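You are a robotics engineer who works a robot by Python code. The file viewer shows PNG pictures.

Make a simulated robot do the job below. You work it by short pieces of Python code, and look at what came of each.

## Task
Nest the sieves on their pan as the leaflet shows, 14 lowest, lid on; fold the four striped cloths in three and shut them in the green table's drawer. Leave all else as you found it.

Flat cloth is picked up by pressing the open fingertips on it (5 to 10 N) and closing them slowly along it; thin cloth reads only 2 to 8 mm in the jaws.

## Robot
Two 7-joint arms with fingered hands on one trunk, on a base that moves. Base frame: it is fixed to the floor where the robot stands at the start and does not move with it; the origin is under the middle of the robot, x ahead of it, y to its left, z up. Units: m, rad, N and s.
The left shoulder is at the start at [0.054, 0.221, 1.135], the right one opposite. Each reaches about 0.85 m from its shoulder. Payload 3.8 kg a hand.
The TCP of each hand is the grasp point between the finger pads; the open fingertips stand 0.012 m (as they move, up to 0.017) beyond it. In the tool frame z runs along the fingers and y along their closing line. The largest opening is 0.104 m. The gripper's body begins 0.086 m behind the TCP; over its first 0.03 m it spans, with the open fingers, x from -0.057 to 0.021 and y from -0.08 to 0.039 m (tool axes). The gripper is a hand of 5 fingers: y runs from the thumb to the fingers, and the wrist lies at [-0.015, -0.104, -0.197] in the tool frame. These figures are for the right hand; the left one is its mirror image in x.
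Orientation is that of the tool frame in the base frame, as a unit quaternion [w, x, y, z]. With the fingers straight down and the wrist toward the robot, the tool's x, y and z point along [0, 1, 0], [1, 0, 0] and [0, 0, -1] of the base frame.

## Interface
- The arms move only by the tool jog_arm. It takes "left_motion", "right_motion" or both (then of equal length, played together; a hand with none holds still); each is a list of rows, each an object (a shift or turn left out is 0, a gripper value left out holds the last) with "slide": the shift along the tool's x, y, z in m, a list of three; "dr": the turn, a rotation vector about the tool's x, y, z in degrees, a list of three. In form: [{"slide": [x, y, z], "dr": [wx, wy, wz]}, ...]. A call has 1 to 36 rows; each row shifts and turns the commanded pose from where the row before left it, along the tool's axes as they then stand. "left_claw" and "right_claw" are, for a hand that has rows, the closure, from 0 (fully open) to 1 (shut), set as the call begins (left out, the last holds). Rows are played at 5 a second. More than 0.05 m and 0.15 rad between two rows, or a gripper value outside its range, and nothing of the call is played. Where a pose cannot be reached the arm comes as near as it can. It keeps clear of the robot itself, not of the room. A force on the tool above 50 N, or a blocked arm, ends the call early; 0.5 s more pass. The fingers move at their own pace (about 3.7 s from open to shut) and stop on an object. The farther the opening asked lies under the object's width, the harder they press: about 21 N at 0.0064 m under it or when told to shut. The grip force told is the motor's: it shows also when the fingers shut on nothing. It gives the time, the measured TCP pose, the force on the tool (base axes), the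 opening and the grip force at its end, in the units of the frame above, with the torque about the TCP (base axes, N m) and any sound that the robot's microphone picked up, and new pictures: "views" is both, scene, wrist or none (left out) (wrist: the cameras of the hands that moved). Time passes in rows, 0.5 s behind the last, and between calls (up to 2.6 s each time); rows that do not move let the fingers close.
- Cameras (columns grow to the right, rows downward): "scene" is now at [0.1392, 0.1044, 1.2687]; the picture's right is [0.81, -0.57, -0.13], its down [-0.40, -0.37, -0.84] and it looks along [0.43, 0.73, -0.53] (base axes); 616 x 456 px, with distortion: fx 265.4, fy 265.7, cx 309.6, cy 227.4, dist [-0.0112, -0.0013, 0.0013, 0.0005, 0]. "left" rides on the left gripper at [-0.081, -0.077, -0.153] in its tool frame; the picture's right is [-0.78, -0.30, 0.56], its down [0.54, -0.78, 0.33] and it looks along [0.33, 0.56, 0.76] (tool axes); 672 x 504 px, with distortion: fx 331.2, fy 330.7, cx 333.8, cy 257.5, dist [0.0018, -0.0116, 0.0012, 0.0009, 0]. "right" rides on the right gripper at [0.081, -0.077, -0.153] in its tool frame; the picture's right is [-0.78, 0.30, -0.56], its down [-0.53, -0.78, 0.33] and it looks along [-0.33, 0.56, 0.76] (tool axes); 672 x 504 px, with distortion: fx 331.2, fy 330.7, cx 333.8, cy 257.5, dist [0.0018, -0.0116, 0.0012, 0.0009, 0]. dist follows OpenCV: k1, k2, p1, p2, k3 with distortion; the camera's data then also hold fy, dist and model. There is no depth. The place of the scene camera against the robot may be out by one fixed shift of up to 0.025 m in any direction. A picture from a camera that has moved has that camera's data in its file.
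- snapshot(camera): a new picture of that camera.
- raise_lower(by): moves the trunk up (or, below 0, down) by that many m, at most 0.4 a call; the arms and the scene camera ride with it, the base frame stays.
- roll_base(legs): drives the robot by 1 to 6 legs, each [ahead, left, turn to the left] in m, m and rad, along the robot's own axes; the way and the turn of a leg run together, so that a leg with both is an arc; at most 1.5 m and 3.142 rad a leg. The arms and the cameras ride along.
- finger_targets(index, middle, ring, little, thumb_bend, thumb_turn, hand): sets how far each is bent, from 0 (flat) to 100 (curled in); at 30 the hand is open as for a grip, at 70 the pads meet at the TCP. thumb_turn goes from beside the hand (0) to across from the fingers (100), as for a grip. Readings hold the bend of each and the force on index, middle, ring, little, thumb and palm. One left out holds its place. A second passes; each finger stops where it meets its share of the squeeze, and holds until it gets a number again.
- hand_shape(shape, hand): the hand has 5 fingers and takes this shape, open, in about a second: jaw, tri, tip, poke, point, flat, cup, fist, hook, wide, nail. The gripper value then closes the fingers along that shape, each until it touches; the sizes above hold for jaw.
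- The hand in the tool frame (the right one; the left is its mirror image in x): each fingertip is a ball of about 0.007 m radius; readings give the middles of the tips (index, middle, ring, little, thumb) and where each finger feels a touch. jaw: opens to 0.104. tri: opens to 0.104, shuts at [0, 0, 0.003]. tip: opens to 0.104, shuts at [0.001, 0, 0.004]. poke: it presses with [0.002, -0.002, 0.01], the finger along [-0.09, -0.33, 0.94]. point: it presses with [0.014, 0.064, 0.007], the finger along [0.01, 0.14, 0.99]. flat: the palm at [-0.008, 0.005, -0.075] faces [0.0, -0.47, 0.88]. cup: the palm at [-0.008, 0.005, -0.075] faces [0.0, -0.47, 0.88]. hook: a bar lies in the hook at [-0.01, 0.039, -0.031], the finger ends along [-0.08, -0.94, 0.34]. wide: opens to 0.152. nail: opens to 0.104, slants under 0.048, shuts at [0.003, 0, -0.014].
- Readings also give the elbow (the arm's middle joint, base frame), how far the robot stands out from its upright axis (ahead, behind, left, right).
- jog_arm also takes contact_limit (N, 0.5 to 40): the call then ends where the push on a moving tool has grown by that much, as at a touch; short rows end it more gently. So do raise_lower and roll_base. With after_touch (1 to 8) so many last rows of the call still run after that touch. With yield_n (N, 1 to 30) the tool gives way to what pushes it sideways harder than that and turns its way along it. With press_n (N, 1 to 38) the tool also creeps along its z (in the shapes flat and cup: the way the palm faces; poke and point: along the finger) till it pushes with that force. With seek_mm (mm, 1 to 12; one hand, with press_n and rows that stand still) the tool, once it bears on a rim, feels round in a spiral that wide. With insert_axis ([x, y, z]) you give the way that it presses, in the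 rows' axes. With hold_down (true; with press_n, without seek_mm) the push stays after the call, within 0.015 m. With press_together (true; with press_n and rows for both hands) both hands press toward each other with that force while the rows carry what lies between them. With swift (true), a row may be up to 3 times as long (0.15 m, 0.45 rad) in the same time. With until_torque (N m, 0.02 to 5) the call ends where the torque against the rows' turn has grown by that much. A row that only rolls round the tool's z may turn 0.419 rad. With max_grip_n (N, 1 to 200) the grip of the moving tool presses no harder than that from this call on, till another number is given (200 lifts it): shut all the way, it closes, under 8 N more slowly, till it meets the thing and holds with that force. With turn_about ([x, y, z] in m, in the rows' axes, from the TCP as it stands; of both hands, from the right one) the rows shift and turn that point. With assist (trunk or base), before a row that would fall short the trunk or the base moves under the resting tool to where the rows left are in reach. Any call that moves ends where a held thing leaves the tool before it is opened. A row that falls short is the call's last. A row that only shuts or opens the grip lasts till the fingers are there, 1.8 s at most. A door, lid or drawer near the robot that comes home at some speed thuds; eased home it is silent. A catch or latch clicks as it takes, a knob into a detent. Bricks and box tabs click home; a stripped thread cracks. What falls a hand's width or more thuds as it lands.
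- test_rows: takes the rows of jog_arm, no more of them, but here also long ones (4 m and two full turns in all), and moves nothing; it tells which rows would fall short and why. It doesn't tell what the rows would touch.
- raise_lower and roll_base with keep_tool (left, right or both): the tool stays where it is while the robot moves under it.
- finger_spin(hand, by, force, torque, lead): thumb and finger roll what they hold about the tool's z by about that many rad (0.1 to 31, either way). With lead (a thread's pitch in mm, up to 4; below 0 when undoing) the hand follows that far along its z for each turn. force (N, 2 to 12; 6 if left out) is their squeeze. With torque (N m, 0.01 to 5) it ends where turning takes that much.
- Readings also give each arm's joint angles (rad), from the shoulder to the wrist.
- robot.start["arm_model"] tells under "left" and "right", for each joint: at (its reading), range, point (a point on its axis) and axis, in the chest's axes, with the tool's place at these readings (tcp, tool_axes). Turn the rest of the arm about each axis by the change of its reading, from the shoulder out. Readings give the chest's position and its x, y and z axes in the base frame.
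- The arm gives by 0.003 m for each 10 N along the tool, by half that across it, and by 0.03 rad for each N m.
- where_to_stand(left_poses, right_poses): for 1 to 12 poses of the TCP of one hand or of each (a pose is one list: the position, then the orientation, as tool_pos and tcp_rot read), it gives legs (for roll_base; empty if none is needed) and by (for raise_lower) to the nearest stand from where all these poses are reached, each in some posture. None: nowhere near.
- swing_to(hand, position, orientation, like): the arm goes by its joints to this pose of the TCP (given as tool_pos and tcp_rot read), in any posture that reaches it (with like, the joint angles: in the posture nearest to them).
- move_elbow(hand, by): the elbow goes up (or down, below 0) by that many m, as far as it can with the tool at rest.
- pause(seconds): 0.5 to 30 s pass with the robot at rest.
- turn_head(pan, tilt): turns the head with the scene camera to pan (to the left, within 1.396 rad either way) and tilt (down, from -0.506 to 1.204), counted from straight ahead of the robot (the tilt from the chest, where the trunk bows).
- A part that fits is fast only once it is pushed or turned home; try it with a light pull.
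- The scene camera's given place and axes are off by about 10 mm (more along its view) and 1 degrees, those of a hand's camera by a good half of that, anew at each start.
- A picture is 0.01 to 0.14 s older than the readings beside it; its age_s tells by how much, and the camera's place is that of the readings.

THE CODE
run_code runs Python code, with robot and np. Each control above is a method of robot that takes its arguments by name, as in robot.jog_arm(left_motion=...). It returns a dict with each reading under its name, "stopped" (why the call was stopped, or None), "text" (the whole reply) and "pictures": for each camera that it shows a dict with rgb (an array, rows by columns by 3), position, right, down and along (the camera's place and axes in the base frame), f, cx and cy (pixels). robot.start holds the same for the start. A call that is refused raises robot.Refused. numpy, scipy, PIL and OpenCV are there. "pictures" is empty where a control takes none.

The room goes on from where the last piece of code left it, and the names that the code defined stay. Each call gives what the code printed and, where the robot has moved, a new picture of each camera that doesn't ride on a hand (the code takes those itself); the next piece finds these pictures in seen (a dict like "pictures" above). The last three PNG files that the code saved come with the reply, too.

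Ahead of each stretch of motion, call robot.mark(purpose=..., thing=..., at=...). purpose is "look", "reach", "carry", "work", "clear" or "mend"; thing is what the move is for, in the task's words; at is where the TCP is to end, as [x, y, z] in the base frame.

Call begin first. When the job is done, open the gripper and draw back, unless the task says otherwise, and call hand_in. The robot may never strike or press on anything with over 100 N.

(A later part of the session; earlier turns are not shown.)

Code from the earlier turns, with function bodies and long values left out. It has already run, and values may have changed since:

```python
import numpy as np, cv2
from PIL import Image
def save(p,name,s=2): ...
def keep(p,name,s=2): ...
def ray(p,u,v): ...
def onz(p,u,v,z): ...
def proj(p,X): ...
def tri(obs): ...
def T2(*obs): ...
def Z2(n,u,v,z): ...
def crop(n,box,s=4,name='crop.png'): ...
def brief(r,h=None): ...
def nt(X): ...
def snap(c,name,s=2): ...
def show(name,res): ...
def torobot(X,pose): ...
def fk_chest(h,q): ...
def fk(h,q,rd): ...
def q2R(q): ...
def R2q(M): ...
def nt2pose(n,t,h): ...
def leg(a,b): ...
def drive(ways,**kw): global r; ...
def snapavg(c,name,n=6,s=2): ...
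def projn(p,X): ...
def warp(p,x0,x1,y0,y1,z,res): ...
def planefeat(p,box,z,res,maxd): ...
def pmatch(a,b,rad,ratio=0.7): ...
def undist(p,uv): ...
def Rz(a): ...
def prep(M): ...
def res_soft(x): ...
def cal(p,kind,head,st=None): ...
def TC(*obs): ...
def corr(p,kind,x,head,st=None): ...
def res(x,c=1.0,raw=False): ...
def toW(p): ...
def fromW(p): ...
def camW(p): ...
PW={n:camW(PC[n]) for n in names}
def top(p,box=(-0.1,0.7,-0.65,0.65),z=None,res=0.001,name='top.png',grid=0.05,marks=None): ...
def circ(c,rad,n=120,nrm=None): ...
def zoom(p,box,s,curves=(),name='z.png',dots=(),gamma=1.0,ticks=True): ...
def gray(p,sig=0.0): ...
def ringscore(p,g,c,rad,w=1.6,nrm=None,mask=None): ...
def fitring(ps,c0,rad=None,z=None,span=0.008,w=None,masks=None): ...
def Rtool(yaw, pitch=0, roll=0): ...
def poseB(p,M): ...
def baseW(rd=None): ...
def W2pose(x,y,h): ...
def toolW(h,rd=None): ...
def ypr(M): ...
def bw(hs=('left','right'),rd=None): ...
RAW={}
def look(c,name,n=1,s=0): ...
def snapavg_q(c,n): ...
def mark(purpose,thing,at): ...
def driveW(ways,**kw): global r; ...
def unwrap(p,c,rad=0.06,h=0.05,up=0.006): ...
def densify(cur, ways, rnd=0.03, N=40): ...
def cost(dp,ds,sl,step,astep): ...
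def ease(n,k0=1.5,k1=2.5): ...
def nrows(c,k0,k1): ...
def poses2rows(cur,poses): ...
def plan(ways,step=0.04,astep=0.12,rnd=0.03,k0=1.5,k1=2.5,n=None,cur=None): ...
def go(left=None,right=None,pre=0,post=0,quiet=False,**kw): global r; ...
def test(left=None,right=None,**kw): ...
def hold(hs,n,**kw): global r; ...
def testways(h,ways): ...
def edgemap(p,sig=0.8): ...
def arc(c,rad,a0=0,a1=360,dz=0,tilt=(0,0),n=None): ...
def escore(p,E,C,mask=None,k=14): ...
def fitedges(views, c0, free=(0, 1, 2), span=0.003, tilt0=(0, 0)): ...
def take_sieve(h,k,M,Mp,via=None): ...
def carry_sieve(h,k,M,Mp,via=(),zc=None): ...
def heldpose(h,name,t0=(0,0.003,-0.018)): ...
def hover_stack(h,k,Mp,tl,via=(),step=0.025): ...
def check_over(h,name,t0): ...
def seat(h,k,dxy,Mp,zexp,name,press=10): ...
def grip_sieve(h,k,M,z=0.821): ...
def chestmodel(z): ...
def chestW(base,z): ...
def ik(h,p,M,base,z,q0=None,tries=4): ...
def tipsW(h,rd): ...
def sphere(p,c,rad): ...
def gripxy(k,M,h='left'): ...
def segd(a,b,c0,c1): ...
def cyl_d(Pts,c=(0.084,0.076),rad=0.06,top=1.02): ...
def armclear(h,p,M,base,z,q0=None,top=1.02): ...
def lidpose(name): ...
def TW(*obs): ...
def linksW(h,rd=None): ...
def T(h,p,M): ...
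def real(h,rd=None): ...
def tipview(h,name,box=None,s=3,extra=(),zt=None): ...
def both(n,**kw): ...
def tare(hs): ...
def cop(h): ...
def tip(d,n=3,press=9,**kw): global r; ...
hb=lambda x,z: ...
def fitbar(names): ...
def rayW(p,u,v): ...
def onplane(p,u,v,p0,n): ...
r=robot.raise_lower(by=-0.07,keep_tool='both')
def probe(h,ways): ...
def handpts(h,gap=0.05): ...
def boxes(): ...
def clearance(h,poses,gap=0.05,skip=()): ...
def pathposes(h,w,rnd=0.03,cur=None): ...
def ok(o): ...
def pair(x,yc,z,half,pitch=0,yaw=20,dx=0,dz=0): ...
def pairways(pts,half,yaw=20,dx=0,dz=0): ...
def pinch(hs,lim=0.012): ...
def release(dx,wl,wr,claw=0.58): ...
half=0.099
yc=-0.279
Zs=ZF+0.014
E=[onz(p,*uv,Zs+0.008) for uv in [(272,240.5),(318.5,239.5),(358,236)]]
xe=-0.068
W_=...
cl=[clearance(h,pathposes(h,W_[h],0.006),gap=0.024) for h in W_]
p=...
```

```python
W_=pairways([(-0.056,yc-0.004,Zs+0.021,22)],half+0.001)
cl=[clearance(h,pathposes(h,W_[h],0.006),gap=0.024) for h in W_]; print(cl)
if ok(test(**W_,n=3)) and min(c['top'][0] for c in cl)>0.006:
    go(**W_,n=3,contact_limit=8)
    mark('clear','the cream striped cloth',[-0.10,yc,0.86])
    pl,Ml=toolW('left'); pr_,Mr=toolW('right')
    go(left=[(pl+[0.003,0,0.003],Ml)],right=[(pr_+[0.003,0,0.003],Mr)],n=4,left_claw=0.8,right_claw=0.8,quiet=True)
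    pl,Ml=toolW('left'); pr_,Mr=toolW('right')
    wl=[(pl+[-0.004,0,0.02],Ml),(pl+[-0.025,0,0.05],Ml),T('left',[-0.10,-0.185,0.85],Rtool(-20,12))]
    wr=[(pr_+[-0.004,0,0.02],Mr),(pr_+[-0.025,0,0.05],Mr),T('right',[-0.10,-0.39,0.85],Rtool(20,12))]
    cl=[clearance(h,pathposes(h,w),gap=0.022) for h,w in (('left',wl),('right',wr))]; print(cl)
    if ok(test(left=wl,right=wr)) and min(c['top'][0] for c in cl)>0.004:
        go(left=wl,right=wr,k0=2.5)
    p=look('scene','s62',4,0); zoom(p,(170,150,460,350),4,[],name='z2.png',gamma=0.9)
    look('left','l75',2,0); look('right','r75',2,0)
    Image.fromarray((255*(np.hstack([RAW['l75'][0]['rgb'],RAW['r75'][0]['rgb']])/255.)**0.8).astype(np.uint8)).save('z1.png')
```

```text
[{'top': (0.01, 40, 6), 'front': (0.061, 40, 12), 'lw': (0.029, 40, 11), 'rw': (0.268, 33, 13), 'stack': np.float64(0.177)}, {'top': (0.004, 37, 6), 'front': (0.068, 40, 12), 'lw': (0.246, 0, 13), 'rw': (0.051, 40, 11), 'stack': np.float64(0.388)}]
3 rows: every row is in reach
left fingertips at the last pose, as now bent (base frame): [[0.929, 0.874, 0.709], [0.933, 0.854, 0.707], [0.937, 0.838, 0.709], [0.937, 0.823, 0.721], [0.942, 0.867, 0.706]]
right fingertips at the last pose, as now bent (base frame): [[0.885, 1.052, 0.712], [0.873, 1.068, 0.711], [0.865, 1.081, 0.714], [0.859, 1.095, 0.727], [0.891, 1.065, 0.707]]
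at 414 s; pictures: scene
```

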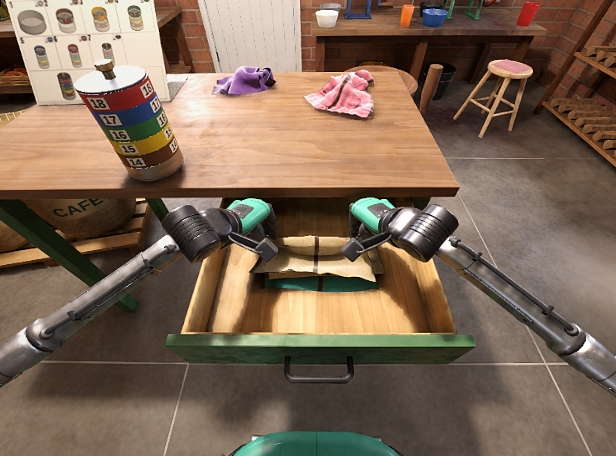

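```python
W_=pairways([(-0.059,yc-0.004,Zs+0.021,25)],half+0.001,yaw=18)
cl=[clearance(h,pathposes(h,W_[h],0.006),gap=0.022) for h in W_]; print(cl)
if ok(test(**W_,n=3)) and min(c['top'][0] for c in cl)>0.006:
    go(**W_,n=3,contact_limit=8)
    mark('clear','the cream striped cloth',[-0.10,yc,0.86])
    pl,Ml=toolW('left'); pr_,Mr=toolW('right')
    go(left=[(pl+[0.002,0,0.004],Ml)],right=[(pr_+[0.002,0,0.004],Mr)],n=4,left_claw=0.8,right_claw=0.8,quiet=True)
    pl,Ml=toolW('left'); pr_,Mr=toolW('right')
    wl=[(pl+[-0.005,0,0.02],Ml),(pl+[-0.028,0,0.05],Ml),T('left',[-0.10,-0.185,0.85],Rtool(-20,15))]
    wr=[(pr_+[-0.005,0,0.02],Mr),(pr_+[-0.028,0,0.05],Mr),T('right',[-0.10,-0.39,0.85],Rtool(20,15))]
    cl=[clearance(h,pathposes(h,w),gap=0.022) for h,w in (('left',wl),('right',wr))]; print(cl)
    if ok(test(left=wl,right=wr)) and min(c['top'][0] for c in cl)>0.002:
        go(left=wl,right=wr,k0=2.5)
    p=look('scene','s62',4,0); zoom(p,(170,150,460,350),4,[],name='z2.png',gamma=0.9)
    look('left','l75',2,0); look('right','r75',2,0)
    Image.fromarray((255*(np.hstack([RAW['l75'][0]['rgb'],RAW['r75'][0]['rgb']])/255.)**0.8).astype(np.uint8)).save('z1.png')
```

```text
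[{'top': (0.013, 0, 6), 'front': (0.046, 40, 12), 'lw': (0.027, 40, 11), 'rw': (0.263, 39, 13), 'stack': np.float64(0.178)}, {'top': (0.008, 0, 6), 'front': (0.053, 40, 12), 'lw': (0.242, 40, 13), 'rw': (0.049, 40, 11), 'stack': np.float64(0.388)}]
3 rows: every row is in reach
left fingertips at the last pose, as now bent (base frame): [[0.932, 0.875, 0.709], [0.935, 0.855, 0.707], [0.94, 0.838, 0.709], [0.942, 0.823, 0.721], [0.944, 0.867, 0.705]]
right fingertips at the last pose, as now bent (base frame): [[0.887, 1.053, 0.712], [0.876, 1.069, 0.711], [0.869, 1.083, 0.714], [0.864, 1.097, 0.727], [0.893, 1.065, 0.707]]
t 414.8 stopped None base [-0.6209 -0.2979  0.0002] chest [-0.583  -0.2986  1.0785] pitch 0.236
  left [-0.0576 -0.1861  0.7094] ypr [-18.   25.1   0.1] F [ 0.3 -1.   0.2] T [0.07 0.09 0.03] gap 0.0 grip 21.0 [0.0, 0.1, 0.0, 0.0, 0.0, 0.0] q [0.452, 0.716, -0.691, 1.967, 0.026, -0.707, 0.759]
  right [-0.0542 -0.3866  0.715 ] ypr [18.  24.8 -0. ] F [ 0.  -1.5  0.6] T [0.14 0.06 0.2 ] gap 0.0 grip 21.0 [0.0, 0.1, 0.1, 0.0, 0.1, 0.1] q [0.459, 0.604, -0.677, 1.95, 0.021, -0.766, 0.675]
  >> left joints allow a turn about the tool's z of: [0.698, -1.745]
  >> right joints allow a turn about the tool's z of: [1.396, -0.873]
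[{'top': (0.013, 14, 5), 'front': (0.049, 0, 12), 'lw': (0.029, 0, 11), 'rw': (0.264, 0, 13), 'stack': np.float64(0.177)}, {'top': (0.007, 3, 5), 'front': (0.058, 0, 12), 'lw': (0.242, 0, 13), 'rw': (0.052, 0, 11), 'stack': np.float64(0.391)}]
6 rows: every row is in reach
left fingertips at the last pose, as now bent (base frame): [[0.963, 0.887, 0.845], [0.962, 0.87, 0.845], [0.961, 0.853, 0.849], [0.962, 0.839, 0.862], [0.998, 0.878, 0.837]]
right fingertips at the last pose, as now bent (base frame): [[0.911, 1.063, 0.85], [0.9, 1.076, 0.851], [0.891, 1.091, 0.854], [0.884, 1.103, 0.867], [0.936, 1.088, 0.842]]
t 418.9 stopped None base [-0.6209 -0.2979  0.0002] chest [-0.5828 -0.2987  1.078 ] pitch 0.236
  left [-0.0983 -0.1883  0.844 ] ypr [-19.8  15.1  -0.1] F [ 0.5 -0.4  0.2] T [0.07 0.09 0.02] gap 0.0218 grip 0.2 [0.0, 0.0, 0.1, 0.0, 0.0, 0.1] q [0.723, 0.822, -0.623, 2.272, 0.511, -1.227, 0.644]
  right [-0.0948 -0.3949  0.8501] ypr [20.  15.2  0.2] F [-0.4 -1.2  0.2] T [ 0.14 -0.04  0.09] gap 0.0214 grip 0.0 [0.1, 0.0, 0.0, 0.1, 0.0, 0.0] q [0.707, 0.698, -0.588, 2.251, 0.468, -1.3, 0.576]
  >> left joints allow a turn about the tool's z of: [3.84, -1.047]
  >> right joints allow a turn about the tool's z of: [1.047, -3.84]
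at 419 s; pictures: scene, z2.png, z1.png
```

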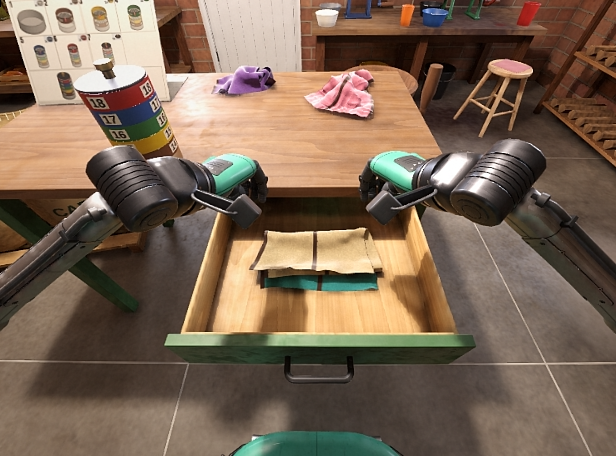

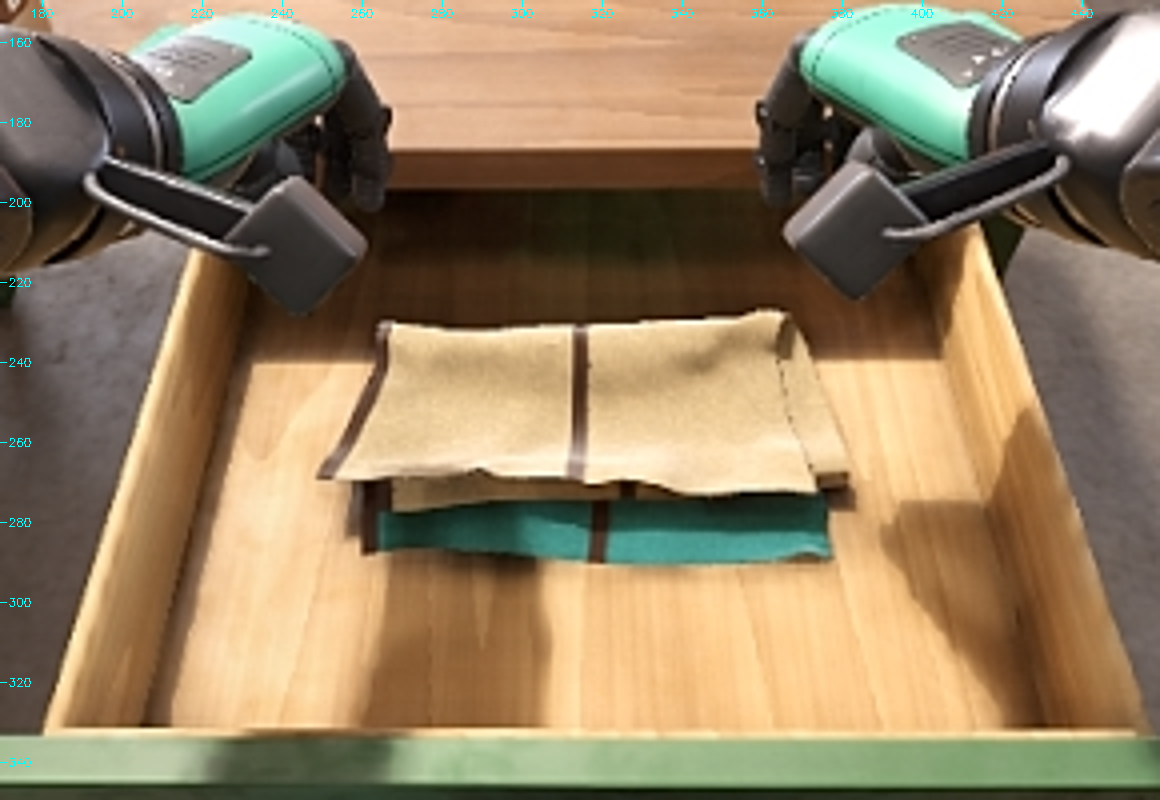

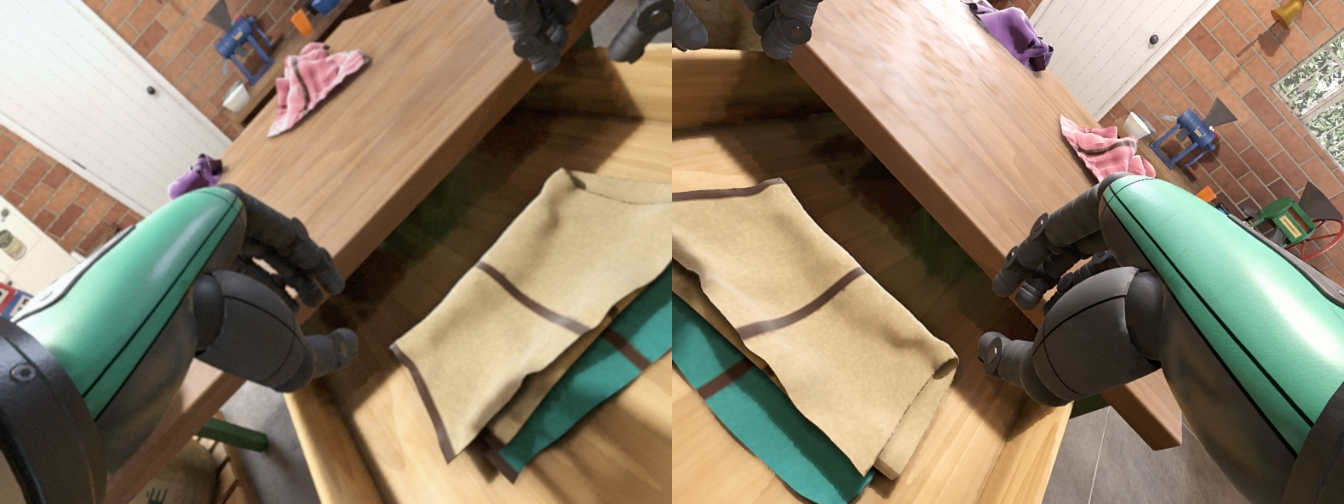

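```python
print('far mid',TW(('s62',314.7,231),('l75',479,264),('r75',188,271)))
print('flap mid',TW(('s62',313.5,269.5),('l75',586,332),('r75',68,332)))
print('flap left',TW(('s62',249,269),('l75',449,463)))
print('far left',TW(('s62',264.5,230),('l75',391,345),('r75',110,179)))
print('far right',TW(('s62',364,227),('l75',561,169),('r75',285,357)))
print('flap right',TW(('s62',373.5,272.5),('r75',192,475)))
print('fold right',TW(('s62',381,270),('r75',221,479)))
print('teal near mid',TW(('s62',318.8,290),('l75',644,368),('r75',31,396)))
p=PW['s62']
top(p,box=(0.2,0.66,-0.6,0.1),res=0.0006,name='top.png',grid=0.05)
```

```text
far mid (array([-0.0389, -0.2922,  0.7   ]), [0.0012, 0.0013, 0.0021])
flap mid (array([-0.1456, -0.2882,  0.7094]), [0.0015, 0.0006, 0.0009])
flap left (array([-0.1429, -0.155 ,  0.7057]), [0.0011, 0.0011])
far left (array([-0.0252, -0.173 ,  0.6902]), [0.0009, 0.0016, 0.0007])
far right (array([-0.0315, -0.4107,  0.7044]), [0.0033, 0.0001, 0.0033])
flap right (array([-0.1525, -0.4115,  0.7081]), [0.0002, 0.0002])
fold right (array([-0.1374, -0.4328,  0.6925]), [0.0007, 0.0007])
teal near mid (array([-0.172 , -0.2997,  0.6673]), [0.0015, 0.0013, 0.0015])
at 419 s; pictures: top.png
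```

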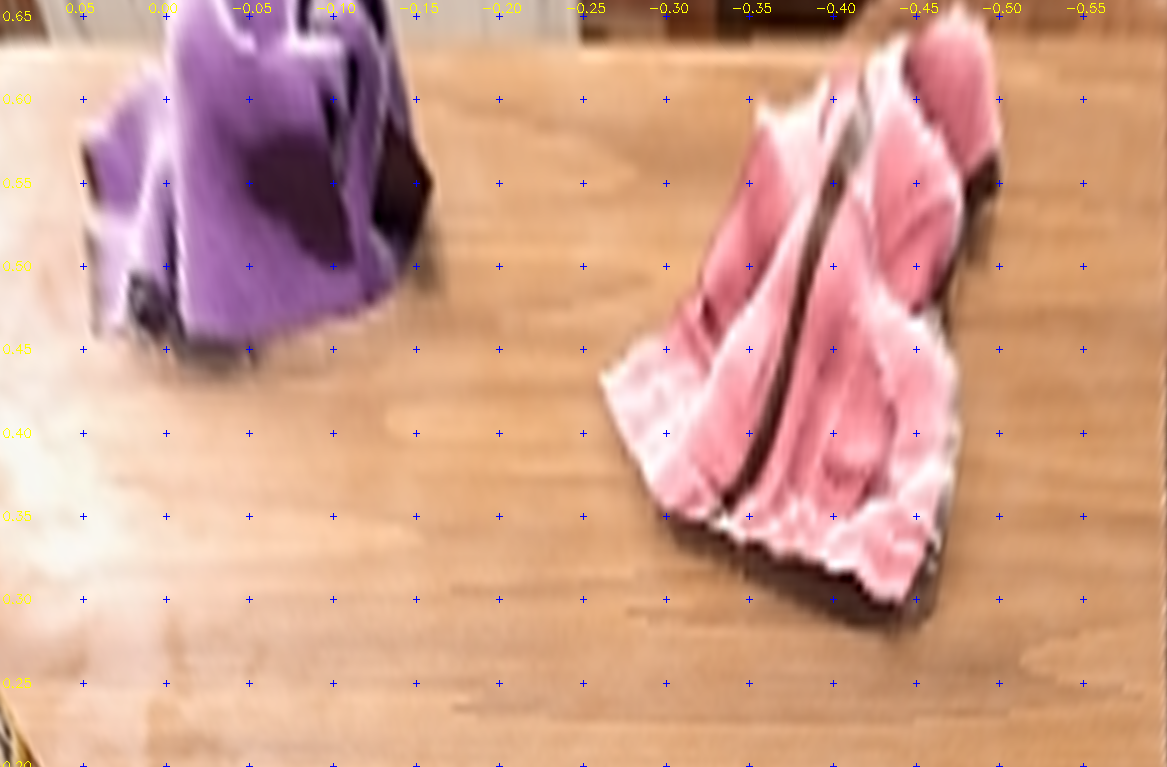

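```python
p=PW['s62']; print('front top edges',onz(p,320,334.5,0.766),onz(p,320,346.5,0.766))
for h,y,yw,pt in [('left',-0.27,-50,30),('left',-0.30,-60,30),('left',-0.30,-50,50),('left',-0.22,-40,60),('right',-0.33,55,30),('right',-0.33,45,55),('right',-0.38,40,60)]:
    M=Rtool(yw,pt)
    w=[(np.array([-0.26,y,0.83]),Rtool(yw,min(pt,35))),(np.array([-0.338,y,0.805]),M),(np.array([-0.338,y,0.745]),M),(np.array([-0.22,y,0.745]),M)]
    print(h,y,yw,pt,probe(h,w))
```

```text
front top edges [-0.2937 -0.2987  0.766 ] [-0.3111 -0.2984  0.766 ]
left -0.27 -50 30 left hand would fall short: row 1, 2, 3, 4 (row 1: joint 4 at its end (1 is at the shoulder); short by 0.086 m and 0.262 rad; another posture of the arm reaches the last pose; with assist the robot looks for a place from which the
left -0.3 -60 30 left hand would fall short: row 1, 2, 3 (row 1: joint 4 at its end (1 is at the shoulder); short by 0.051 m and 0.192 rad; another posture of the arm reaches the last pose; with assist the robot looks for a place from which the ro
left -0.3 -50 50 left hand would fall short: row 1, 2, 3, 4 (row 1: joint 4 at its end (1 is at the shoulder); short by 0.09 m and 0.279 rad; another posture of the arm reaches the last pose; with assist the robot looks for a place from which the 
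left -0.22 -40 60 left hand would fall short: row 1, 2, 3, 4 (row 1: joint 4 at its end (1 is at the shoulder); short by 0.095 m and 0.279 rad; another posture of the arm reaches the last pose; with assist the robot looks for a place from which the
right -0.33 55 30 right hand would fall short: row 1, 2, 3, 4 (row 1: joint 4 at its end (1 is at the shoulder); short by 0.071 m and 0.262 rad; another posture of the arm reaches the last pose; with assist the robot looks for a place from which th
right -0.33 45 55 right hand would fall short: row 1, 2, 3, 4 (row 1: joint 4 at its end (1 is at the shoulder); short by 0.09 m and 0.279 rad; another posture of the arm reaches the last pose; with assist the robot looks for a place from which the
right -0.38 40 60 right hand would fall short: row 1, 2, 3, 4 (row 1: joint 4 at its end (1 is at the shoulder); short by 0.093 m and 0.279 rad; another posture of the arm reaches the last pose; with assist the robot looks for a place from which th
at 419 s; pictures: scene
```

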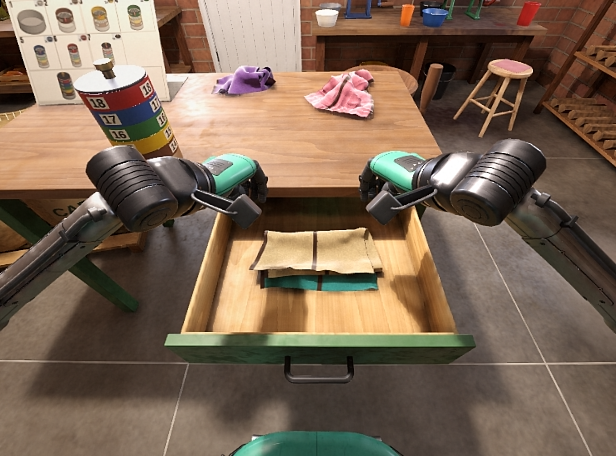

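```python
for h,y,yw in [('left',-0.18,-15),('left',-0.21,-25),('left',-0.24,-32),('right',-0.42,15),('right',-0.39,25),('right',-0.36,32)]:
    s=1 if h=='right' else -1
    M=Rtool(yw,80); y0=toolW(h)[0][1]
    w=[(np.array([-0.11,y0,0.85]),Rtool(s*15,50)),(np.array([-0.22,y,0.835]),Rtool(yw*0.6,76)),(np.array([-0.342,y,0.81]),Rtool(yw,84)),(np.array([-0.342,y,0.742]),M),(np.array([-0.22,y,0.742]),M)]
    rows=plan({h:w},rnd=0.015)[h]; print(h,y,yw,len(rows),robot.test_rows(**{h+'_motion':rows})['text'].split('\n')[0][:200], clearance(h,pathposes(h,w[:4],0.015),gap=0.0))
```

```text
left -0.18 -15 19 left hand would fall short: row 14, 15 (row 14: the arm would meet the robot's body; short by 0.03 m and 0.017 rad; another posture of the arm reaches the last pose; with assist the robot looks for a  {'top': (0.086, 0, 1), 'front': (0.016, 40, 8), 'lw': (0.05, 68, 2), 'rw': (0.263, 31, 13), 'stack': np.float64(0.198)}
left -0.21 -25 18 left hand would fall short: row 13, 14, 15 (row 13: the arm would meet the robot's body; short by 0.022 m and 0.017 rad; another posture of the arm reaches the last pose; with assist the robot looks f {'top': (0.086, 0, 1), 'front': (0.016, 70, 1), 'lw': (0.06, 36, 11), 'rw': (0.255, 32, 13), 'stack': np.float64(0.198)}
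left -0.24 -32 19 left hand would fall short: row 14, 15 (row 14: the arm would meet the robot's body; short by 0.035 m and 0.035 rad; another posture of the arm reaches the last pose; with assist the robot looks for a {'top': (0.086, 0, 1), 'front': (0.013, 70, 1), 'lw': (0.062, 25, 12), 'rw': (0.242, 35, 13), 'stack': np.float64(0.198)}
right -0.42 15 19 right hand would fall short: row 14, 15 (row 14: the arm would meet the robot's body; short by 0.035 m and 0.017 rad; another posture of the arm reaches the last pose; with assist the robot looks for  {'top': (0.086, 0, 1), 'front': (0.016, 40, 8), 'lw': (0.262, 25, 13), 'rw': (0.048, 68, 2), 'stack': np.float64(0.407)}
right -0.39 25 18 right hand would fall short: row 13, 14, 15 (row 13: the arm would meet the robot's body; short by 0.023 m and 0.017 rad; another posture of the arm reaches the last pose; with assist the robot looks  {'top': (0.086, 0, 1), 'front': (0.016, 70, 1), 'lw': (0.256, 27, 13), 'rw': (0.058, 34, 11), 'stack': np.float64(0.407)}
right -0.36 32 19 right hand would fall short: row 13, 14, 15 (row 13: the arm would meet the robot's body; short by 0.007 m and 0.017 rad; another posture of the arm reaches the last pose; with assist the robot looks  {'top': (0.086, 0, 1), 'front': (0.013, 70, 1), 'lw': (0.243, 32, 13), 'rw': (0.064, 25, 12), 'stack': np.float64(0.407)}
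at 419 s; pictures: scene
```

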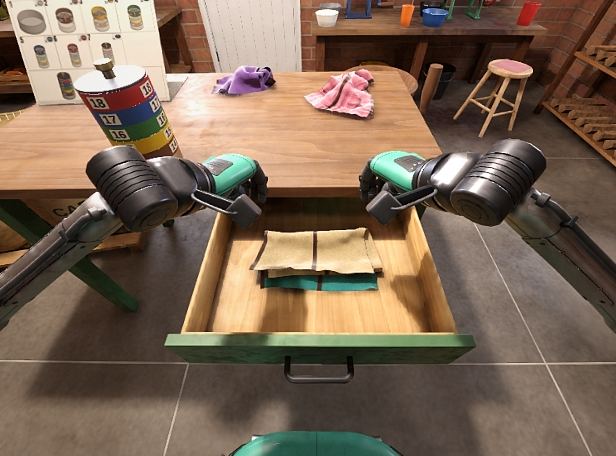

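```python
for h,y,yw,pt in [('right',-0.38,38,76),('right',-0.40,35,74),('right',-0.365,42,78),('right',-0.42,28,74)]:
    s=1
    M=Rtool(yw,pt); y0=toolW(h)[0][1]
    w=[(np.array([-0.11,y0,0.85]),Rtool(s*18,50)),(np.array([-0.22,y,0.835]),Rtool(yw*0.7,76)),(np.array([-0.345,y,0.805]),Rtool(yw,82)),(np.array([-0.345,y,0.745]),M),(np.array([-0.22,y,0.745]),M)]
    rows=plan({h:w},rnd=0.015)[h]; print(h,y,yw,len(rows),robot.test_rows(**{h+'_motion':rows})['text'].split('\n')[0][:200], clearance(h,pathposes(h,w[:4],0.015),gap=0.0))
```

```text
right -0.38 38 19 every row is in reach {'top': (0.086, 0, 1), 'front': (0.013, 67, 1), 'lw': (0.275, 67, 0), 'rw': (0.045, 36, 11), 'stack': np.float64(0.407)}
right -0.4 35 19 every row is in reach {'top': (0.086, 0, 1), 'front': (0.014, 41, 8), 'lw': (0.28, 21, 13), 'rw': (0.037, 36, 11), 'stack': np.float64(0.407)}
right -0.365 42 19 right hand would fall short: row 15 (row 15: the arm would meet the robot's body; short by 0.026 m and 0.035 rad; another posture of the arm reaches the last pose; with assist the robot looks for a pl {'top': (0.086, 0, 1), 'front': (0.012, 67, 1), 'lw': (0.261, 70, 0), 'rw': (0.045, 29, 12), 'stack': np.float64(0.407)}
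right -0.42 28 18 every row is in reach {'top': (0.086, 0, 1), 'front': (0.015, 40, 8), 'lw': (0.28, 20, 13), 'rw': (0.035, 35, 11), 'stack': np.float64(0.407)}
at 419 s; pictures: scene
```

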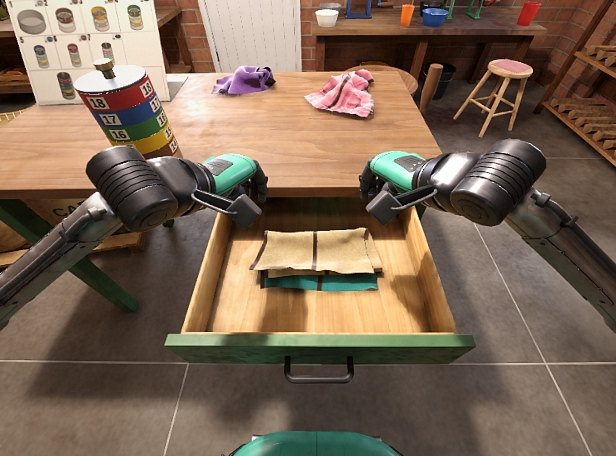

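```python
y,yw,pt=-0.40,34,74; M=Rtool(yw,pt); y0=toolW('right')[0][1]
w=[(np.array([-0.11,y0,0.85]),Rtool(18,50)),(np.array([-0.22,y,0.835]),Rtool(yw*0.7,76)),(np.array([-0.345,y,0.805]),Rtool(yw,82)),(np.array([-0.345,y,0.745]),M)]
w2=[(np.array([-0.30,y,0.745]),M),(np.array([-0.062,y,0.745]),Rtool(26,72))]
rows=plan({'right':w+w2},rnd=0.015)['right']; o=robot.test_rows(right_motion=rows); print(o['text'])
if ok(o):
    mark('reach',"the green table's drawer",[-0.335,y,0.745])
    go(right=w,rnd=0.015,right_claw=1)
    mark('work',"the green table's drawer",[-0.062,y,0.745])
    go(right=w2,step=0.022,k0=4,k1=3)
    look('scene','s63',3,2)
```

```text
every row is in reach
right fingertips at the last pose, as now bent (base frame): [[0.886, 1.064, 0.76], [0.874, 1.076, 0.761], [0.866, 1.092, 0.762], [0.865, 1.109, 0.768], [0.891, 1.076, 0.726]]
t 422.6 stopped None base [-0.6209 -0.2979  0.0002] chest [-0.5831 -0.2987  1.0785] pitch 0.236
  right [-0.345  -0.4002  0.7447] ypr [34.3 73.8 -0.3] F [-0.2 -4.4  0.4] T [-0.18  0.04  0.5 ] gap 0.0 grip 3.2 [0.0, 0.0, 0.0, 0.1, 0.0, 0.0] q [-0.801, 0.239, -0.075, 2.061, -0.368, 0.997, 0.389]
  >> right joints allow a turn about the tool's z of: [0.175, -1.92]
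t 426.2 stopped None base [-0.6209 -0.2979  0.0002] chest [-0.5848 -0.2985  1.0788] pitch 0.234
  right [-0.0669 -0.3987  0.7485] ypr [26.6 72.3 -0.8] F [-14.2  -1.8   4. ] T [-0.25 -0.03  0.22] gap 0.0 grip 3.0 [0.0, 1.4, 11.5, 1.6, 0.0, 0.1] q [0.042, 0.192, -0.194, 1.663, -0.325, 0.532, 0.496]
  >> right_touch: [-, [-0.0132, 0.0026, 0.0056], [-0.0309, 0.0036, 0.0017], [-0.0448, 0.0024, -0.006], -]
  >> right joints allow a turn about the tool's z of: [0.524, -3.665]
at 426 s; pictures: scene, s63.png
```

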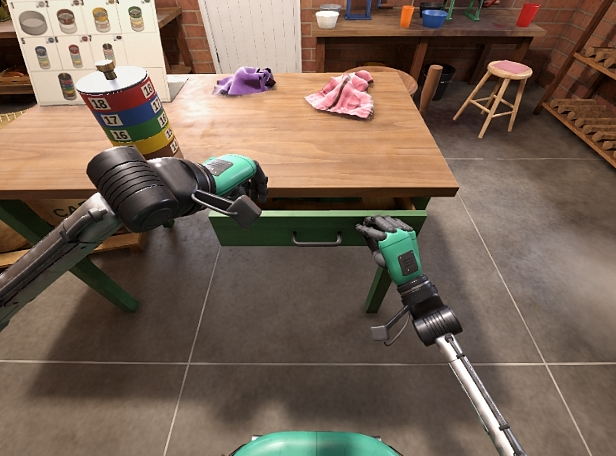

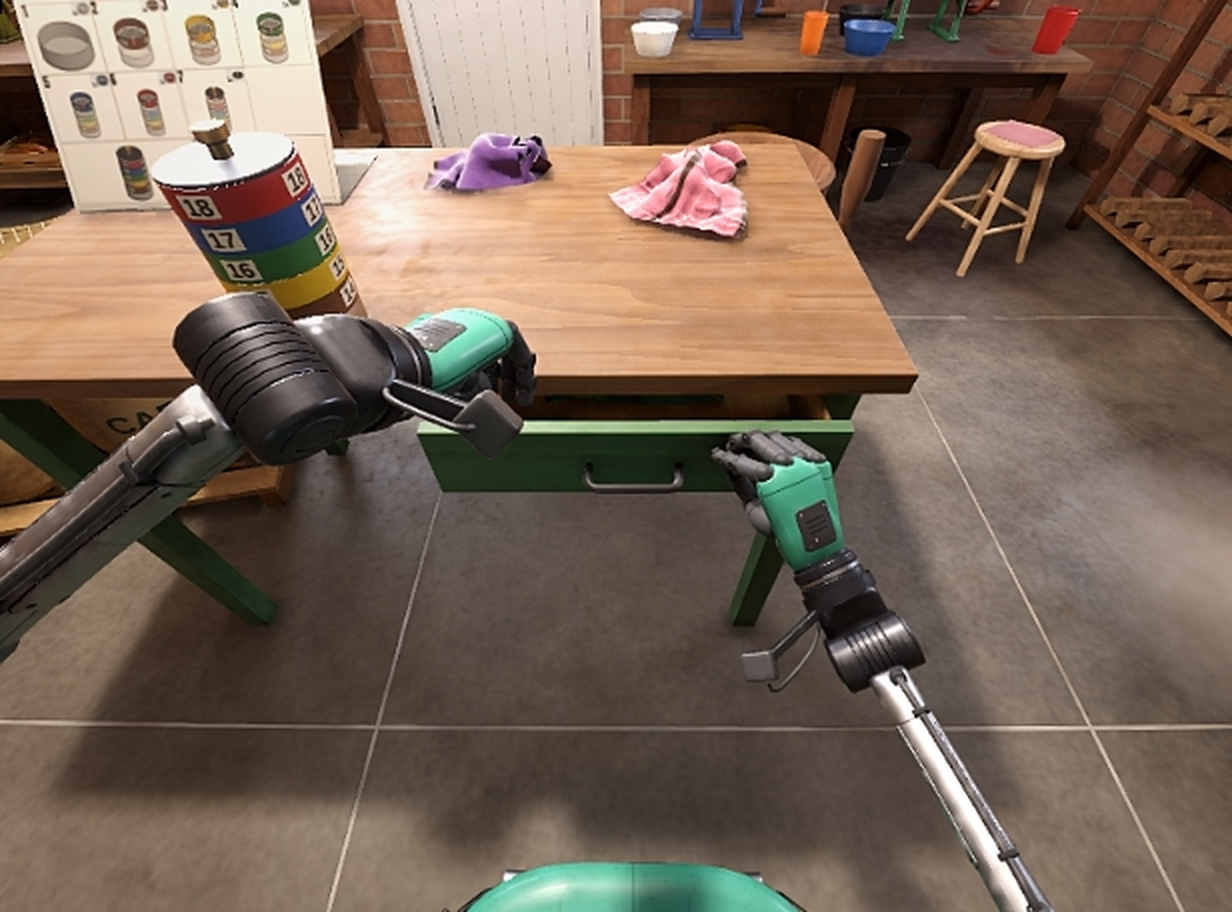

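```python
DOPEN=0.085
p0,M0=toolW('right')
wr=[(p0+[-0.04,0,0.005],M0),(np.array([-0.13,-0.40,0.83]),Rtool(22,50)),T('right',[-0.11,-0.40,0.92],Rtool(15,5))]
wl=[T('left',[-0.09,-0.18,0.92],Rtool(-22,5))]
print(clearance('right',pathposes('right',wr)[3:],gap=0.03))
if ok(test(left=wl,right=wr)):
    mark('reach','the pink striped cloth',[0.33,-0.43,0.82])
    go(left=wl,right=wr,left_claw=0.58,right_claw=0.58)
    L=linksW('left'); print(np.round(L,3))
    for b in [(-0.28,-0.42,0)]:
        d=np.array([b[0]-baseW()[0],b[1]-baseW()[1],0]); t=np.linspace(0,1,30)[:,None]; Ld=np.array(L)+d
        print(b,cyl_d(Ld[3]+(Ld[5]-Ld[3])*t,top=1.02)-0.05,cyl_d(Ld[1]+(Ld[3]-Ld[1])*t,top=1.02)-0.06)
```

```text
{'top': (0.046, 0, 1), 'front': (0.002, 0, 1), 'lw': (0.29, 0, 0), 'rw': (0.061, 0, 2), 'stack': np.float64(0.417)}
13 rows: every row is in reach
left fingertips at the last pose, as now bent (base frame): [[0.956, 0.881, 0.911], [0.954, 0.864, 0.911], [0.952, 0.847, 0.915], [0.95, 0.833, 0.928], [0.992, 0.87, 0.909]]
right fingertips at the last pose, as now bent (base frame): [[0.925, 1.083, 0.913], [0.916, 1.098, 0.914], [0.912, 1.113, 0.919], [0.9, 1.124, 0.93], [0.929, 1.095, 0.914]]
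t 429.2 stopped None base [-0.6209 -0.2979  0.0002] chest [-0.583  -0.299   1.0789] pitch 0.236
  left [-0.0892 -0.1832  0.9127] ypr [-22.    4.7  -0.1] F [ 0.7 -0.4  0.2] T [ 0.06  0.11 -0.01] gap 0.0432 grip 0.1 [0.0, 0.0, 0.0, 0.0, 0.1, 0.0] q [1.031, 0.71, -0.6, 2.133, 0.82, -1.553, 0.525]
  right [-0.0994 -0.4057  0.9166] ypr [15.4  4.5  0.4] F [ 0.  -0.3  0.1] T [ 0.04 -0.    0.02] gap 0.0435 grip 0.0 [0.0, 0.1, 0.0, 0.0, 0.1, 0.0] q [0.941, 0.52, -0.504, 2.173, 0.613, -1.745, 0.545]
  >> left joints allow a turn about the tool's z of: [3.491, -2.618]
  >> right joints allow a turn about the tool's z of: [0.524, -3.665]
[[-0.544 -0.147  1.07 ]
 [-0.544 -0.078  1.07 ]
 [-0.496 -0.021  1.023]
 [-0.36   0.099  0.925]
 [-0.289  0.034  0.976]
 [-0.196 -0.125  1.102]
 [-0.162 -0.138  1.061]]
(-0.28, -0.42, 0) 0.03315210649970375 0.023152106499703784
at 429 s; pictures: scene
```

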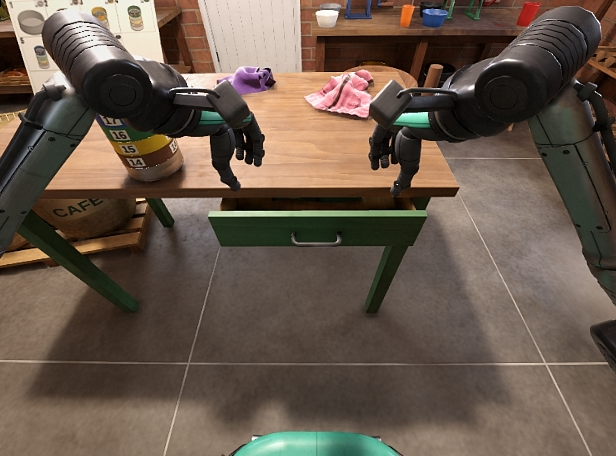

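```python
driveW([(-0.30,-0.50,0)]); bw(['left','right'])
p=look('scene','s64',5,2); look('left','l76',3,0); look('right','r76',3,0)
Image.fromarray(np.hstack([RAW['l76'][0]['rgb'],RAW['r76'][0]['rgb']]).astype(np.uint8)).save('z1.png')
L=np.array(linksW('left')); t=np.linspace(0,1,30)[:,None]; print(cyl_d(L[3]+(L[5]-L[3])*t,top=1.02)-0.05)
```

```text
t 432.3 stopped None base [-0.3037 -0.5033  0.0002] chest [-0.2679 -0.5059  1.0787] pitch 0.236
  left [ 0.2265 -0.3901  0.9128] ypr [-22.    4.7  -0.1] F [ 0.7 -0.4  0.4] T [0.07 0.11 0.  ] gap 0.0432 grip 0.1 [0.1, 0.1, 0.0, 0.1, 0.1, 0.0] q [1.033, 0.71, -0.6, 2.129, 0.82, -1.553, 0.524]
  right [ 0.2156 -0.6126  0.9166] ypr [15.4  4.7  0.4] F [-0.  -0.5  0.1] T [ 0.06 -0.02  0.03] gap 0.0435 grip 0.1 [0.0, 0.0, 0.0, 0.0, 0.0, 0.0] q [0.939, 0.52, -0.503, 2.173, 0.613, -1.745, 0.545]
0.11449959659724303
at 432 s; pictures: scene, s64.png, z1.png
```

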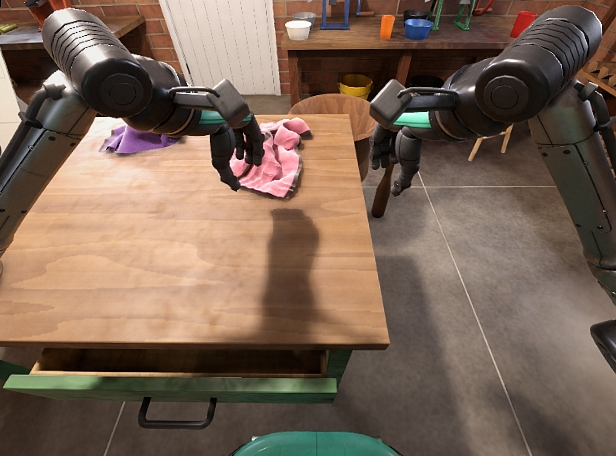

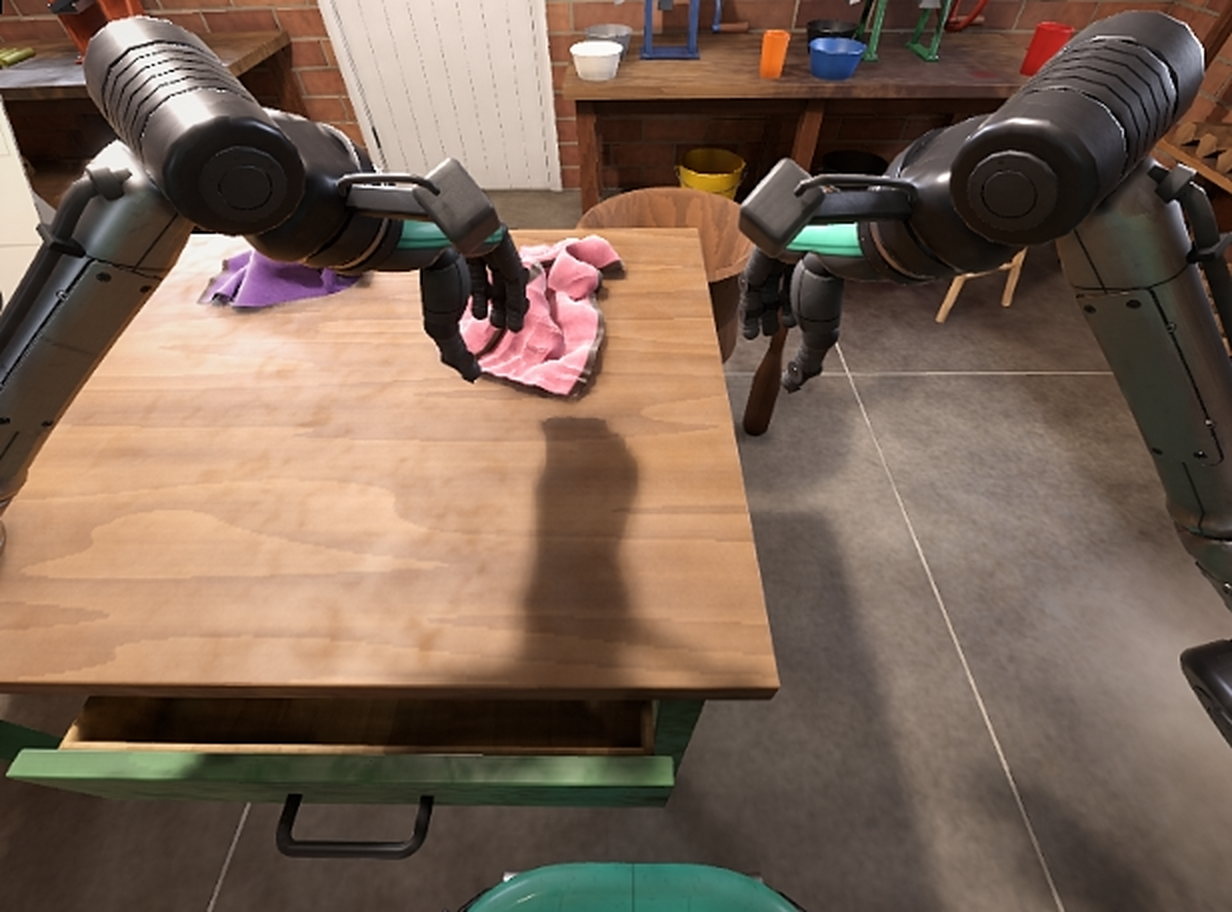

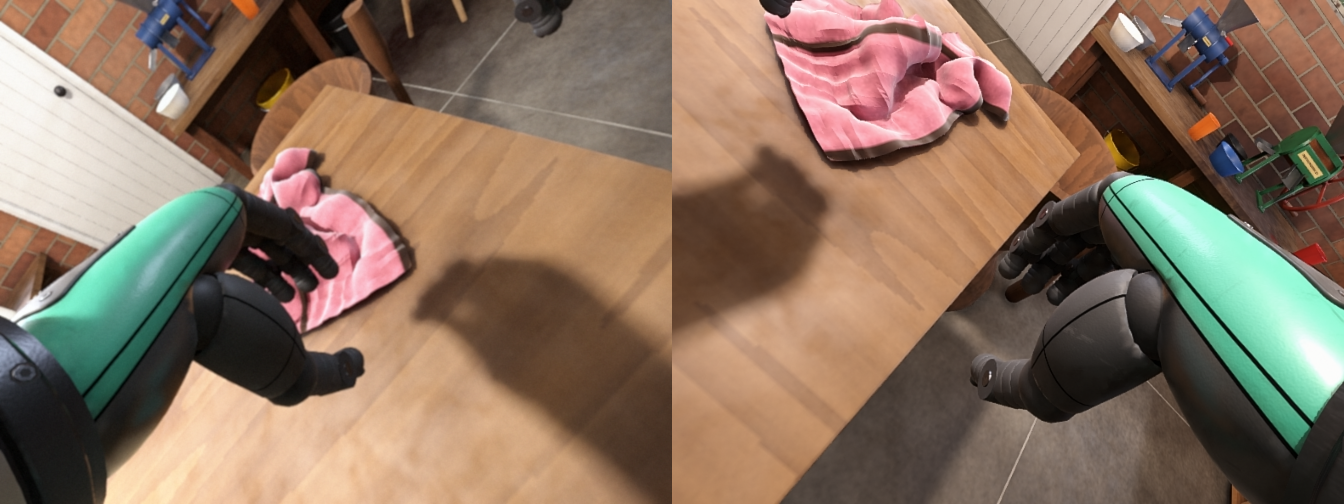

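```python
MLp=Rtool(-58,-0.3); MRp=Rtool(2,-0.2)
wl=[T('left',[0.36,-0.31,0.90],Rtool(-45,2)),T('left',[0.422,-0.308,0.862],MLp)]
wr=[T('right',[0.28,-0.50,0.90],Rtool(8,2)),T('right',[0.338,-0.426,0.862],MRp)]
print(armclear('left',*wl[-1],baseW(),1.079,r['left_joint angles']))
if ok(test(left=wl,right=wr)):
    go(left=wl,right=wr,left_claw=0.62,right_claw=0.62)
    both('77'); p=look('scene','s65',4,0)
    Image.fromarray(np.hstack([RAW['l77'][0]['rgb'],RAW['r77'][0]['rgb']]).astype(np.uint8)).save('z2.png')
    zoom(p,(90,90,330,210),5,[],name='z3.png')
```

```text
{'err': 0.0, 'q': array([ 1.51,  0.3 , -0.61,  0.6 ,  1.2 , -1.38, -0.95]), 'elbow': array([ 0.051, -0.211,  1.013]), 'fore': np.float64(0.188), 'wrist': np.float64(0.305), 'cam': np.float64(0.344)}
8 rows: every row is in reach
left fingertips at the last pose, as now bent (base frame): [[0.433, 0.883, 0.853], [0.422, 0.87, 0.853], [0.41, 0.858, 0.857], [0.399, 0.849, 0.87], [0.472, 0.838, 0.854]]
right fingertips at the last pose, as now bent (base frame): [[0.467, 0.982, 0.857], [0.462, 0.999, 0.857], [0.457, 1.015, 0.861], [0.45, 1.028, 0.873], [0.521, 1.006, 0.858]]
t 435.1 stopped None base [-0.304  -0.5032  0.0002] chest [-0.269  -0.5051  1.0792] pitch 0.235
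  left [ 0.4185 -0.3086  0.8563] ypr [-58.   -0.4   0.2] F [ 0.6 -0.2  0.4] T [ 0.04  0.08 -0.03] gap 0.0405 grip 0.0 [0.0, 0.0, 0.0, 0.1, 0.0, 0.0] q [1.529, 0.318, -0.653, 0.599, 1.237, -1.374, -0.946]
  right [ 0.3413 -0.4311  0.8611] ypr [ 2.1 -0.3  0. ] F [-0.2 -0.5  0.3] T [ 0.06 -0.03  0.03] gap 0.0398 grip 0.0 [0.0, 0.0, 0.1, 0.1, 0.1, 0.0] q [1.377, -0.021, -0.965, 1.208, 0.412, -1.51, 0.857]
  >> left joints allow a turn about the tool's z of: [0.0, -2.269]
  >> right joints allow a turn about the tool's z of: [0.873, -1.571]
at 435 s; pictures: scene, z1.png, z2.png, z3.png
```

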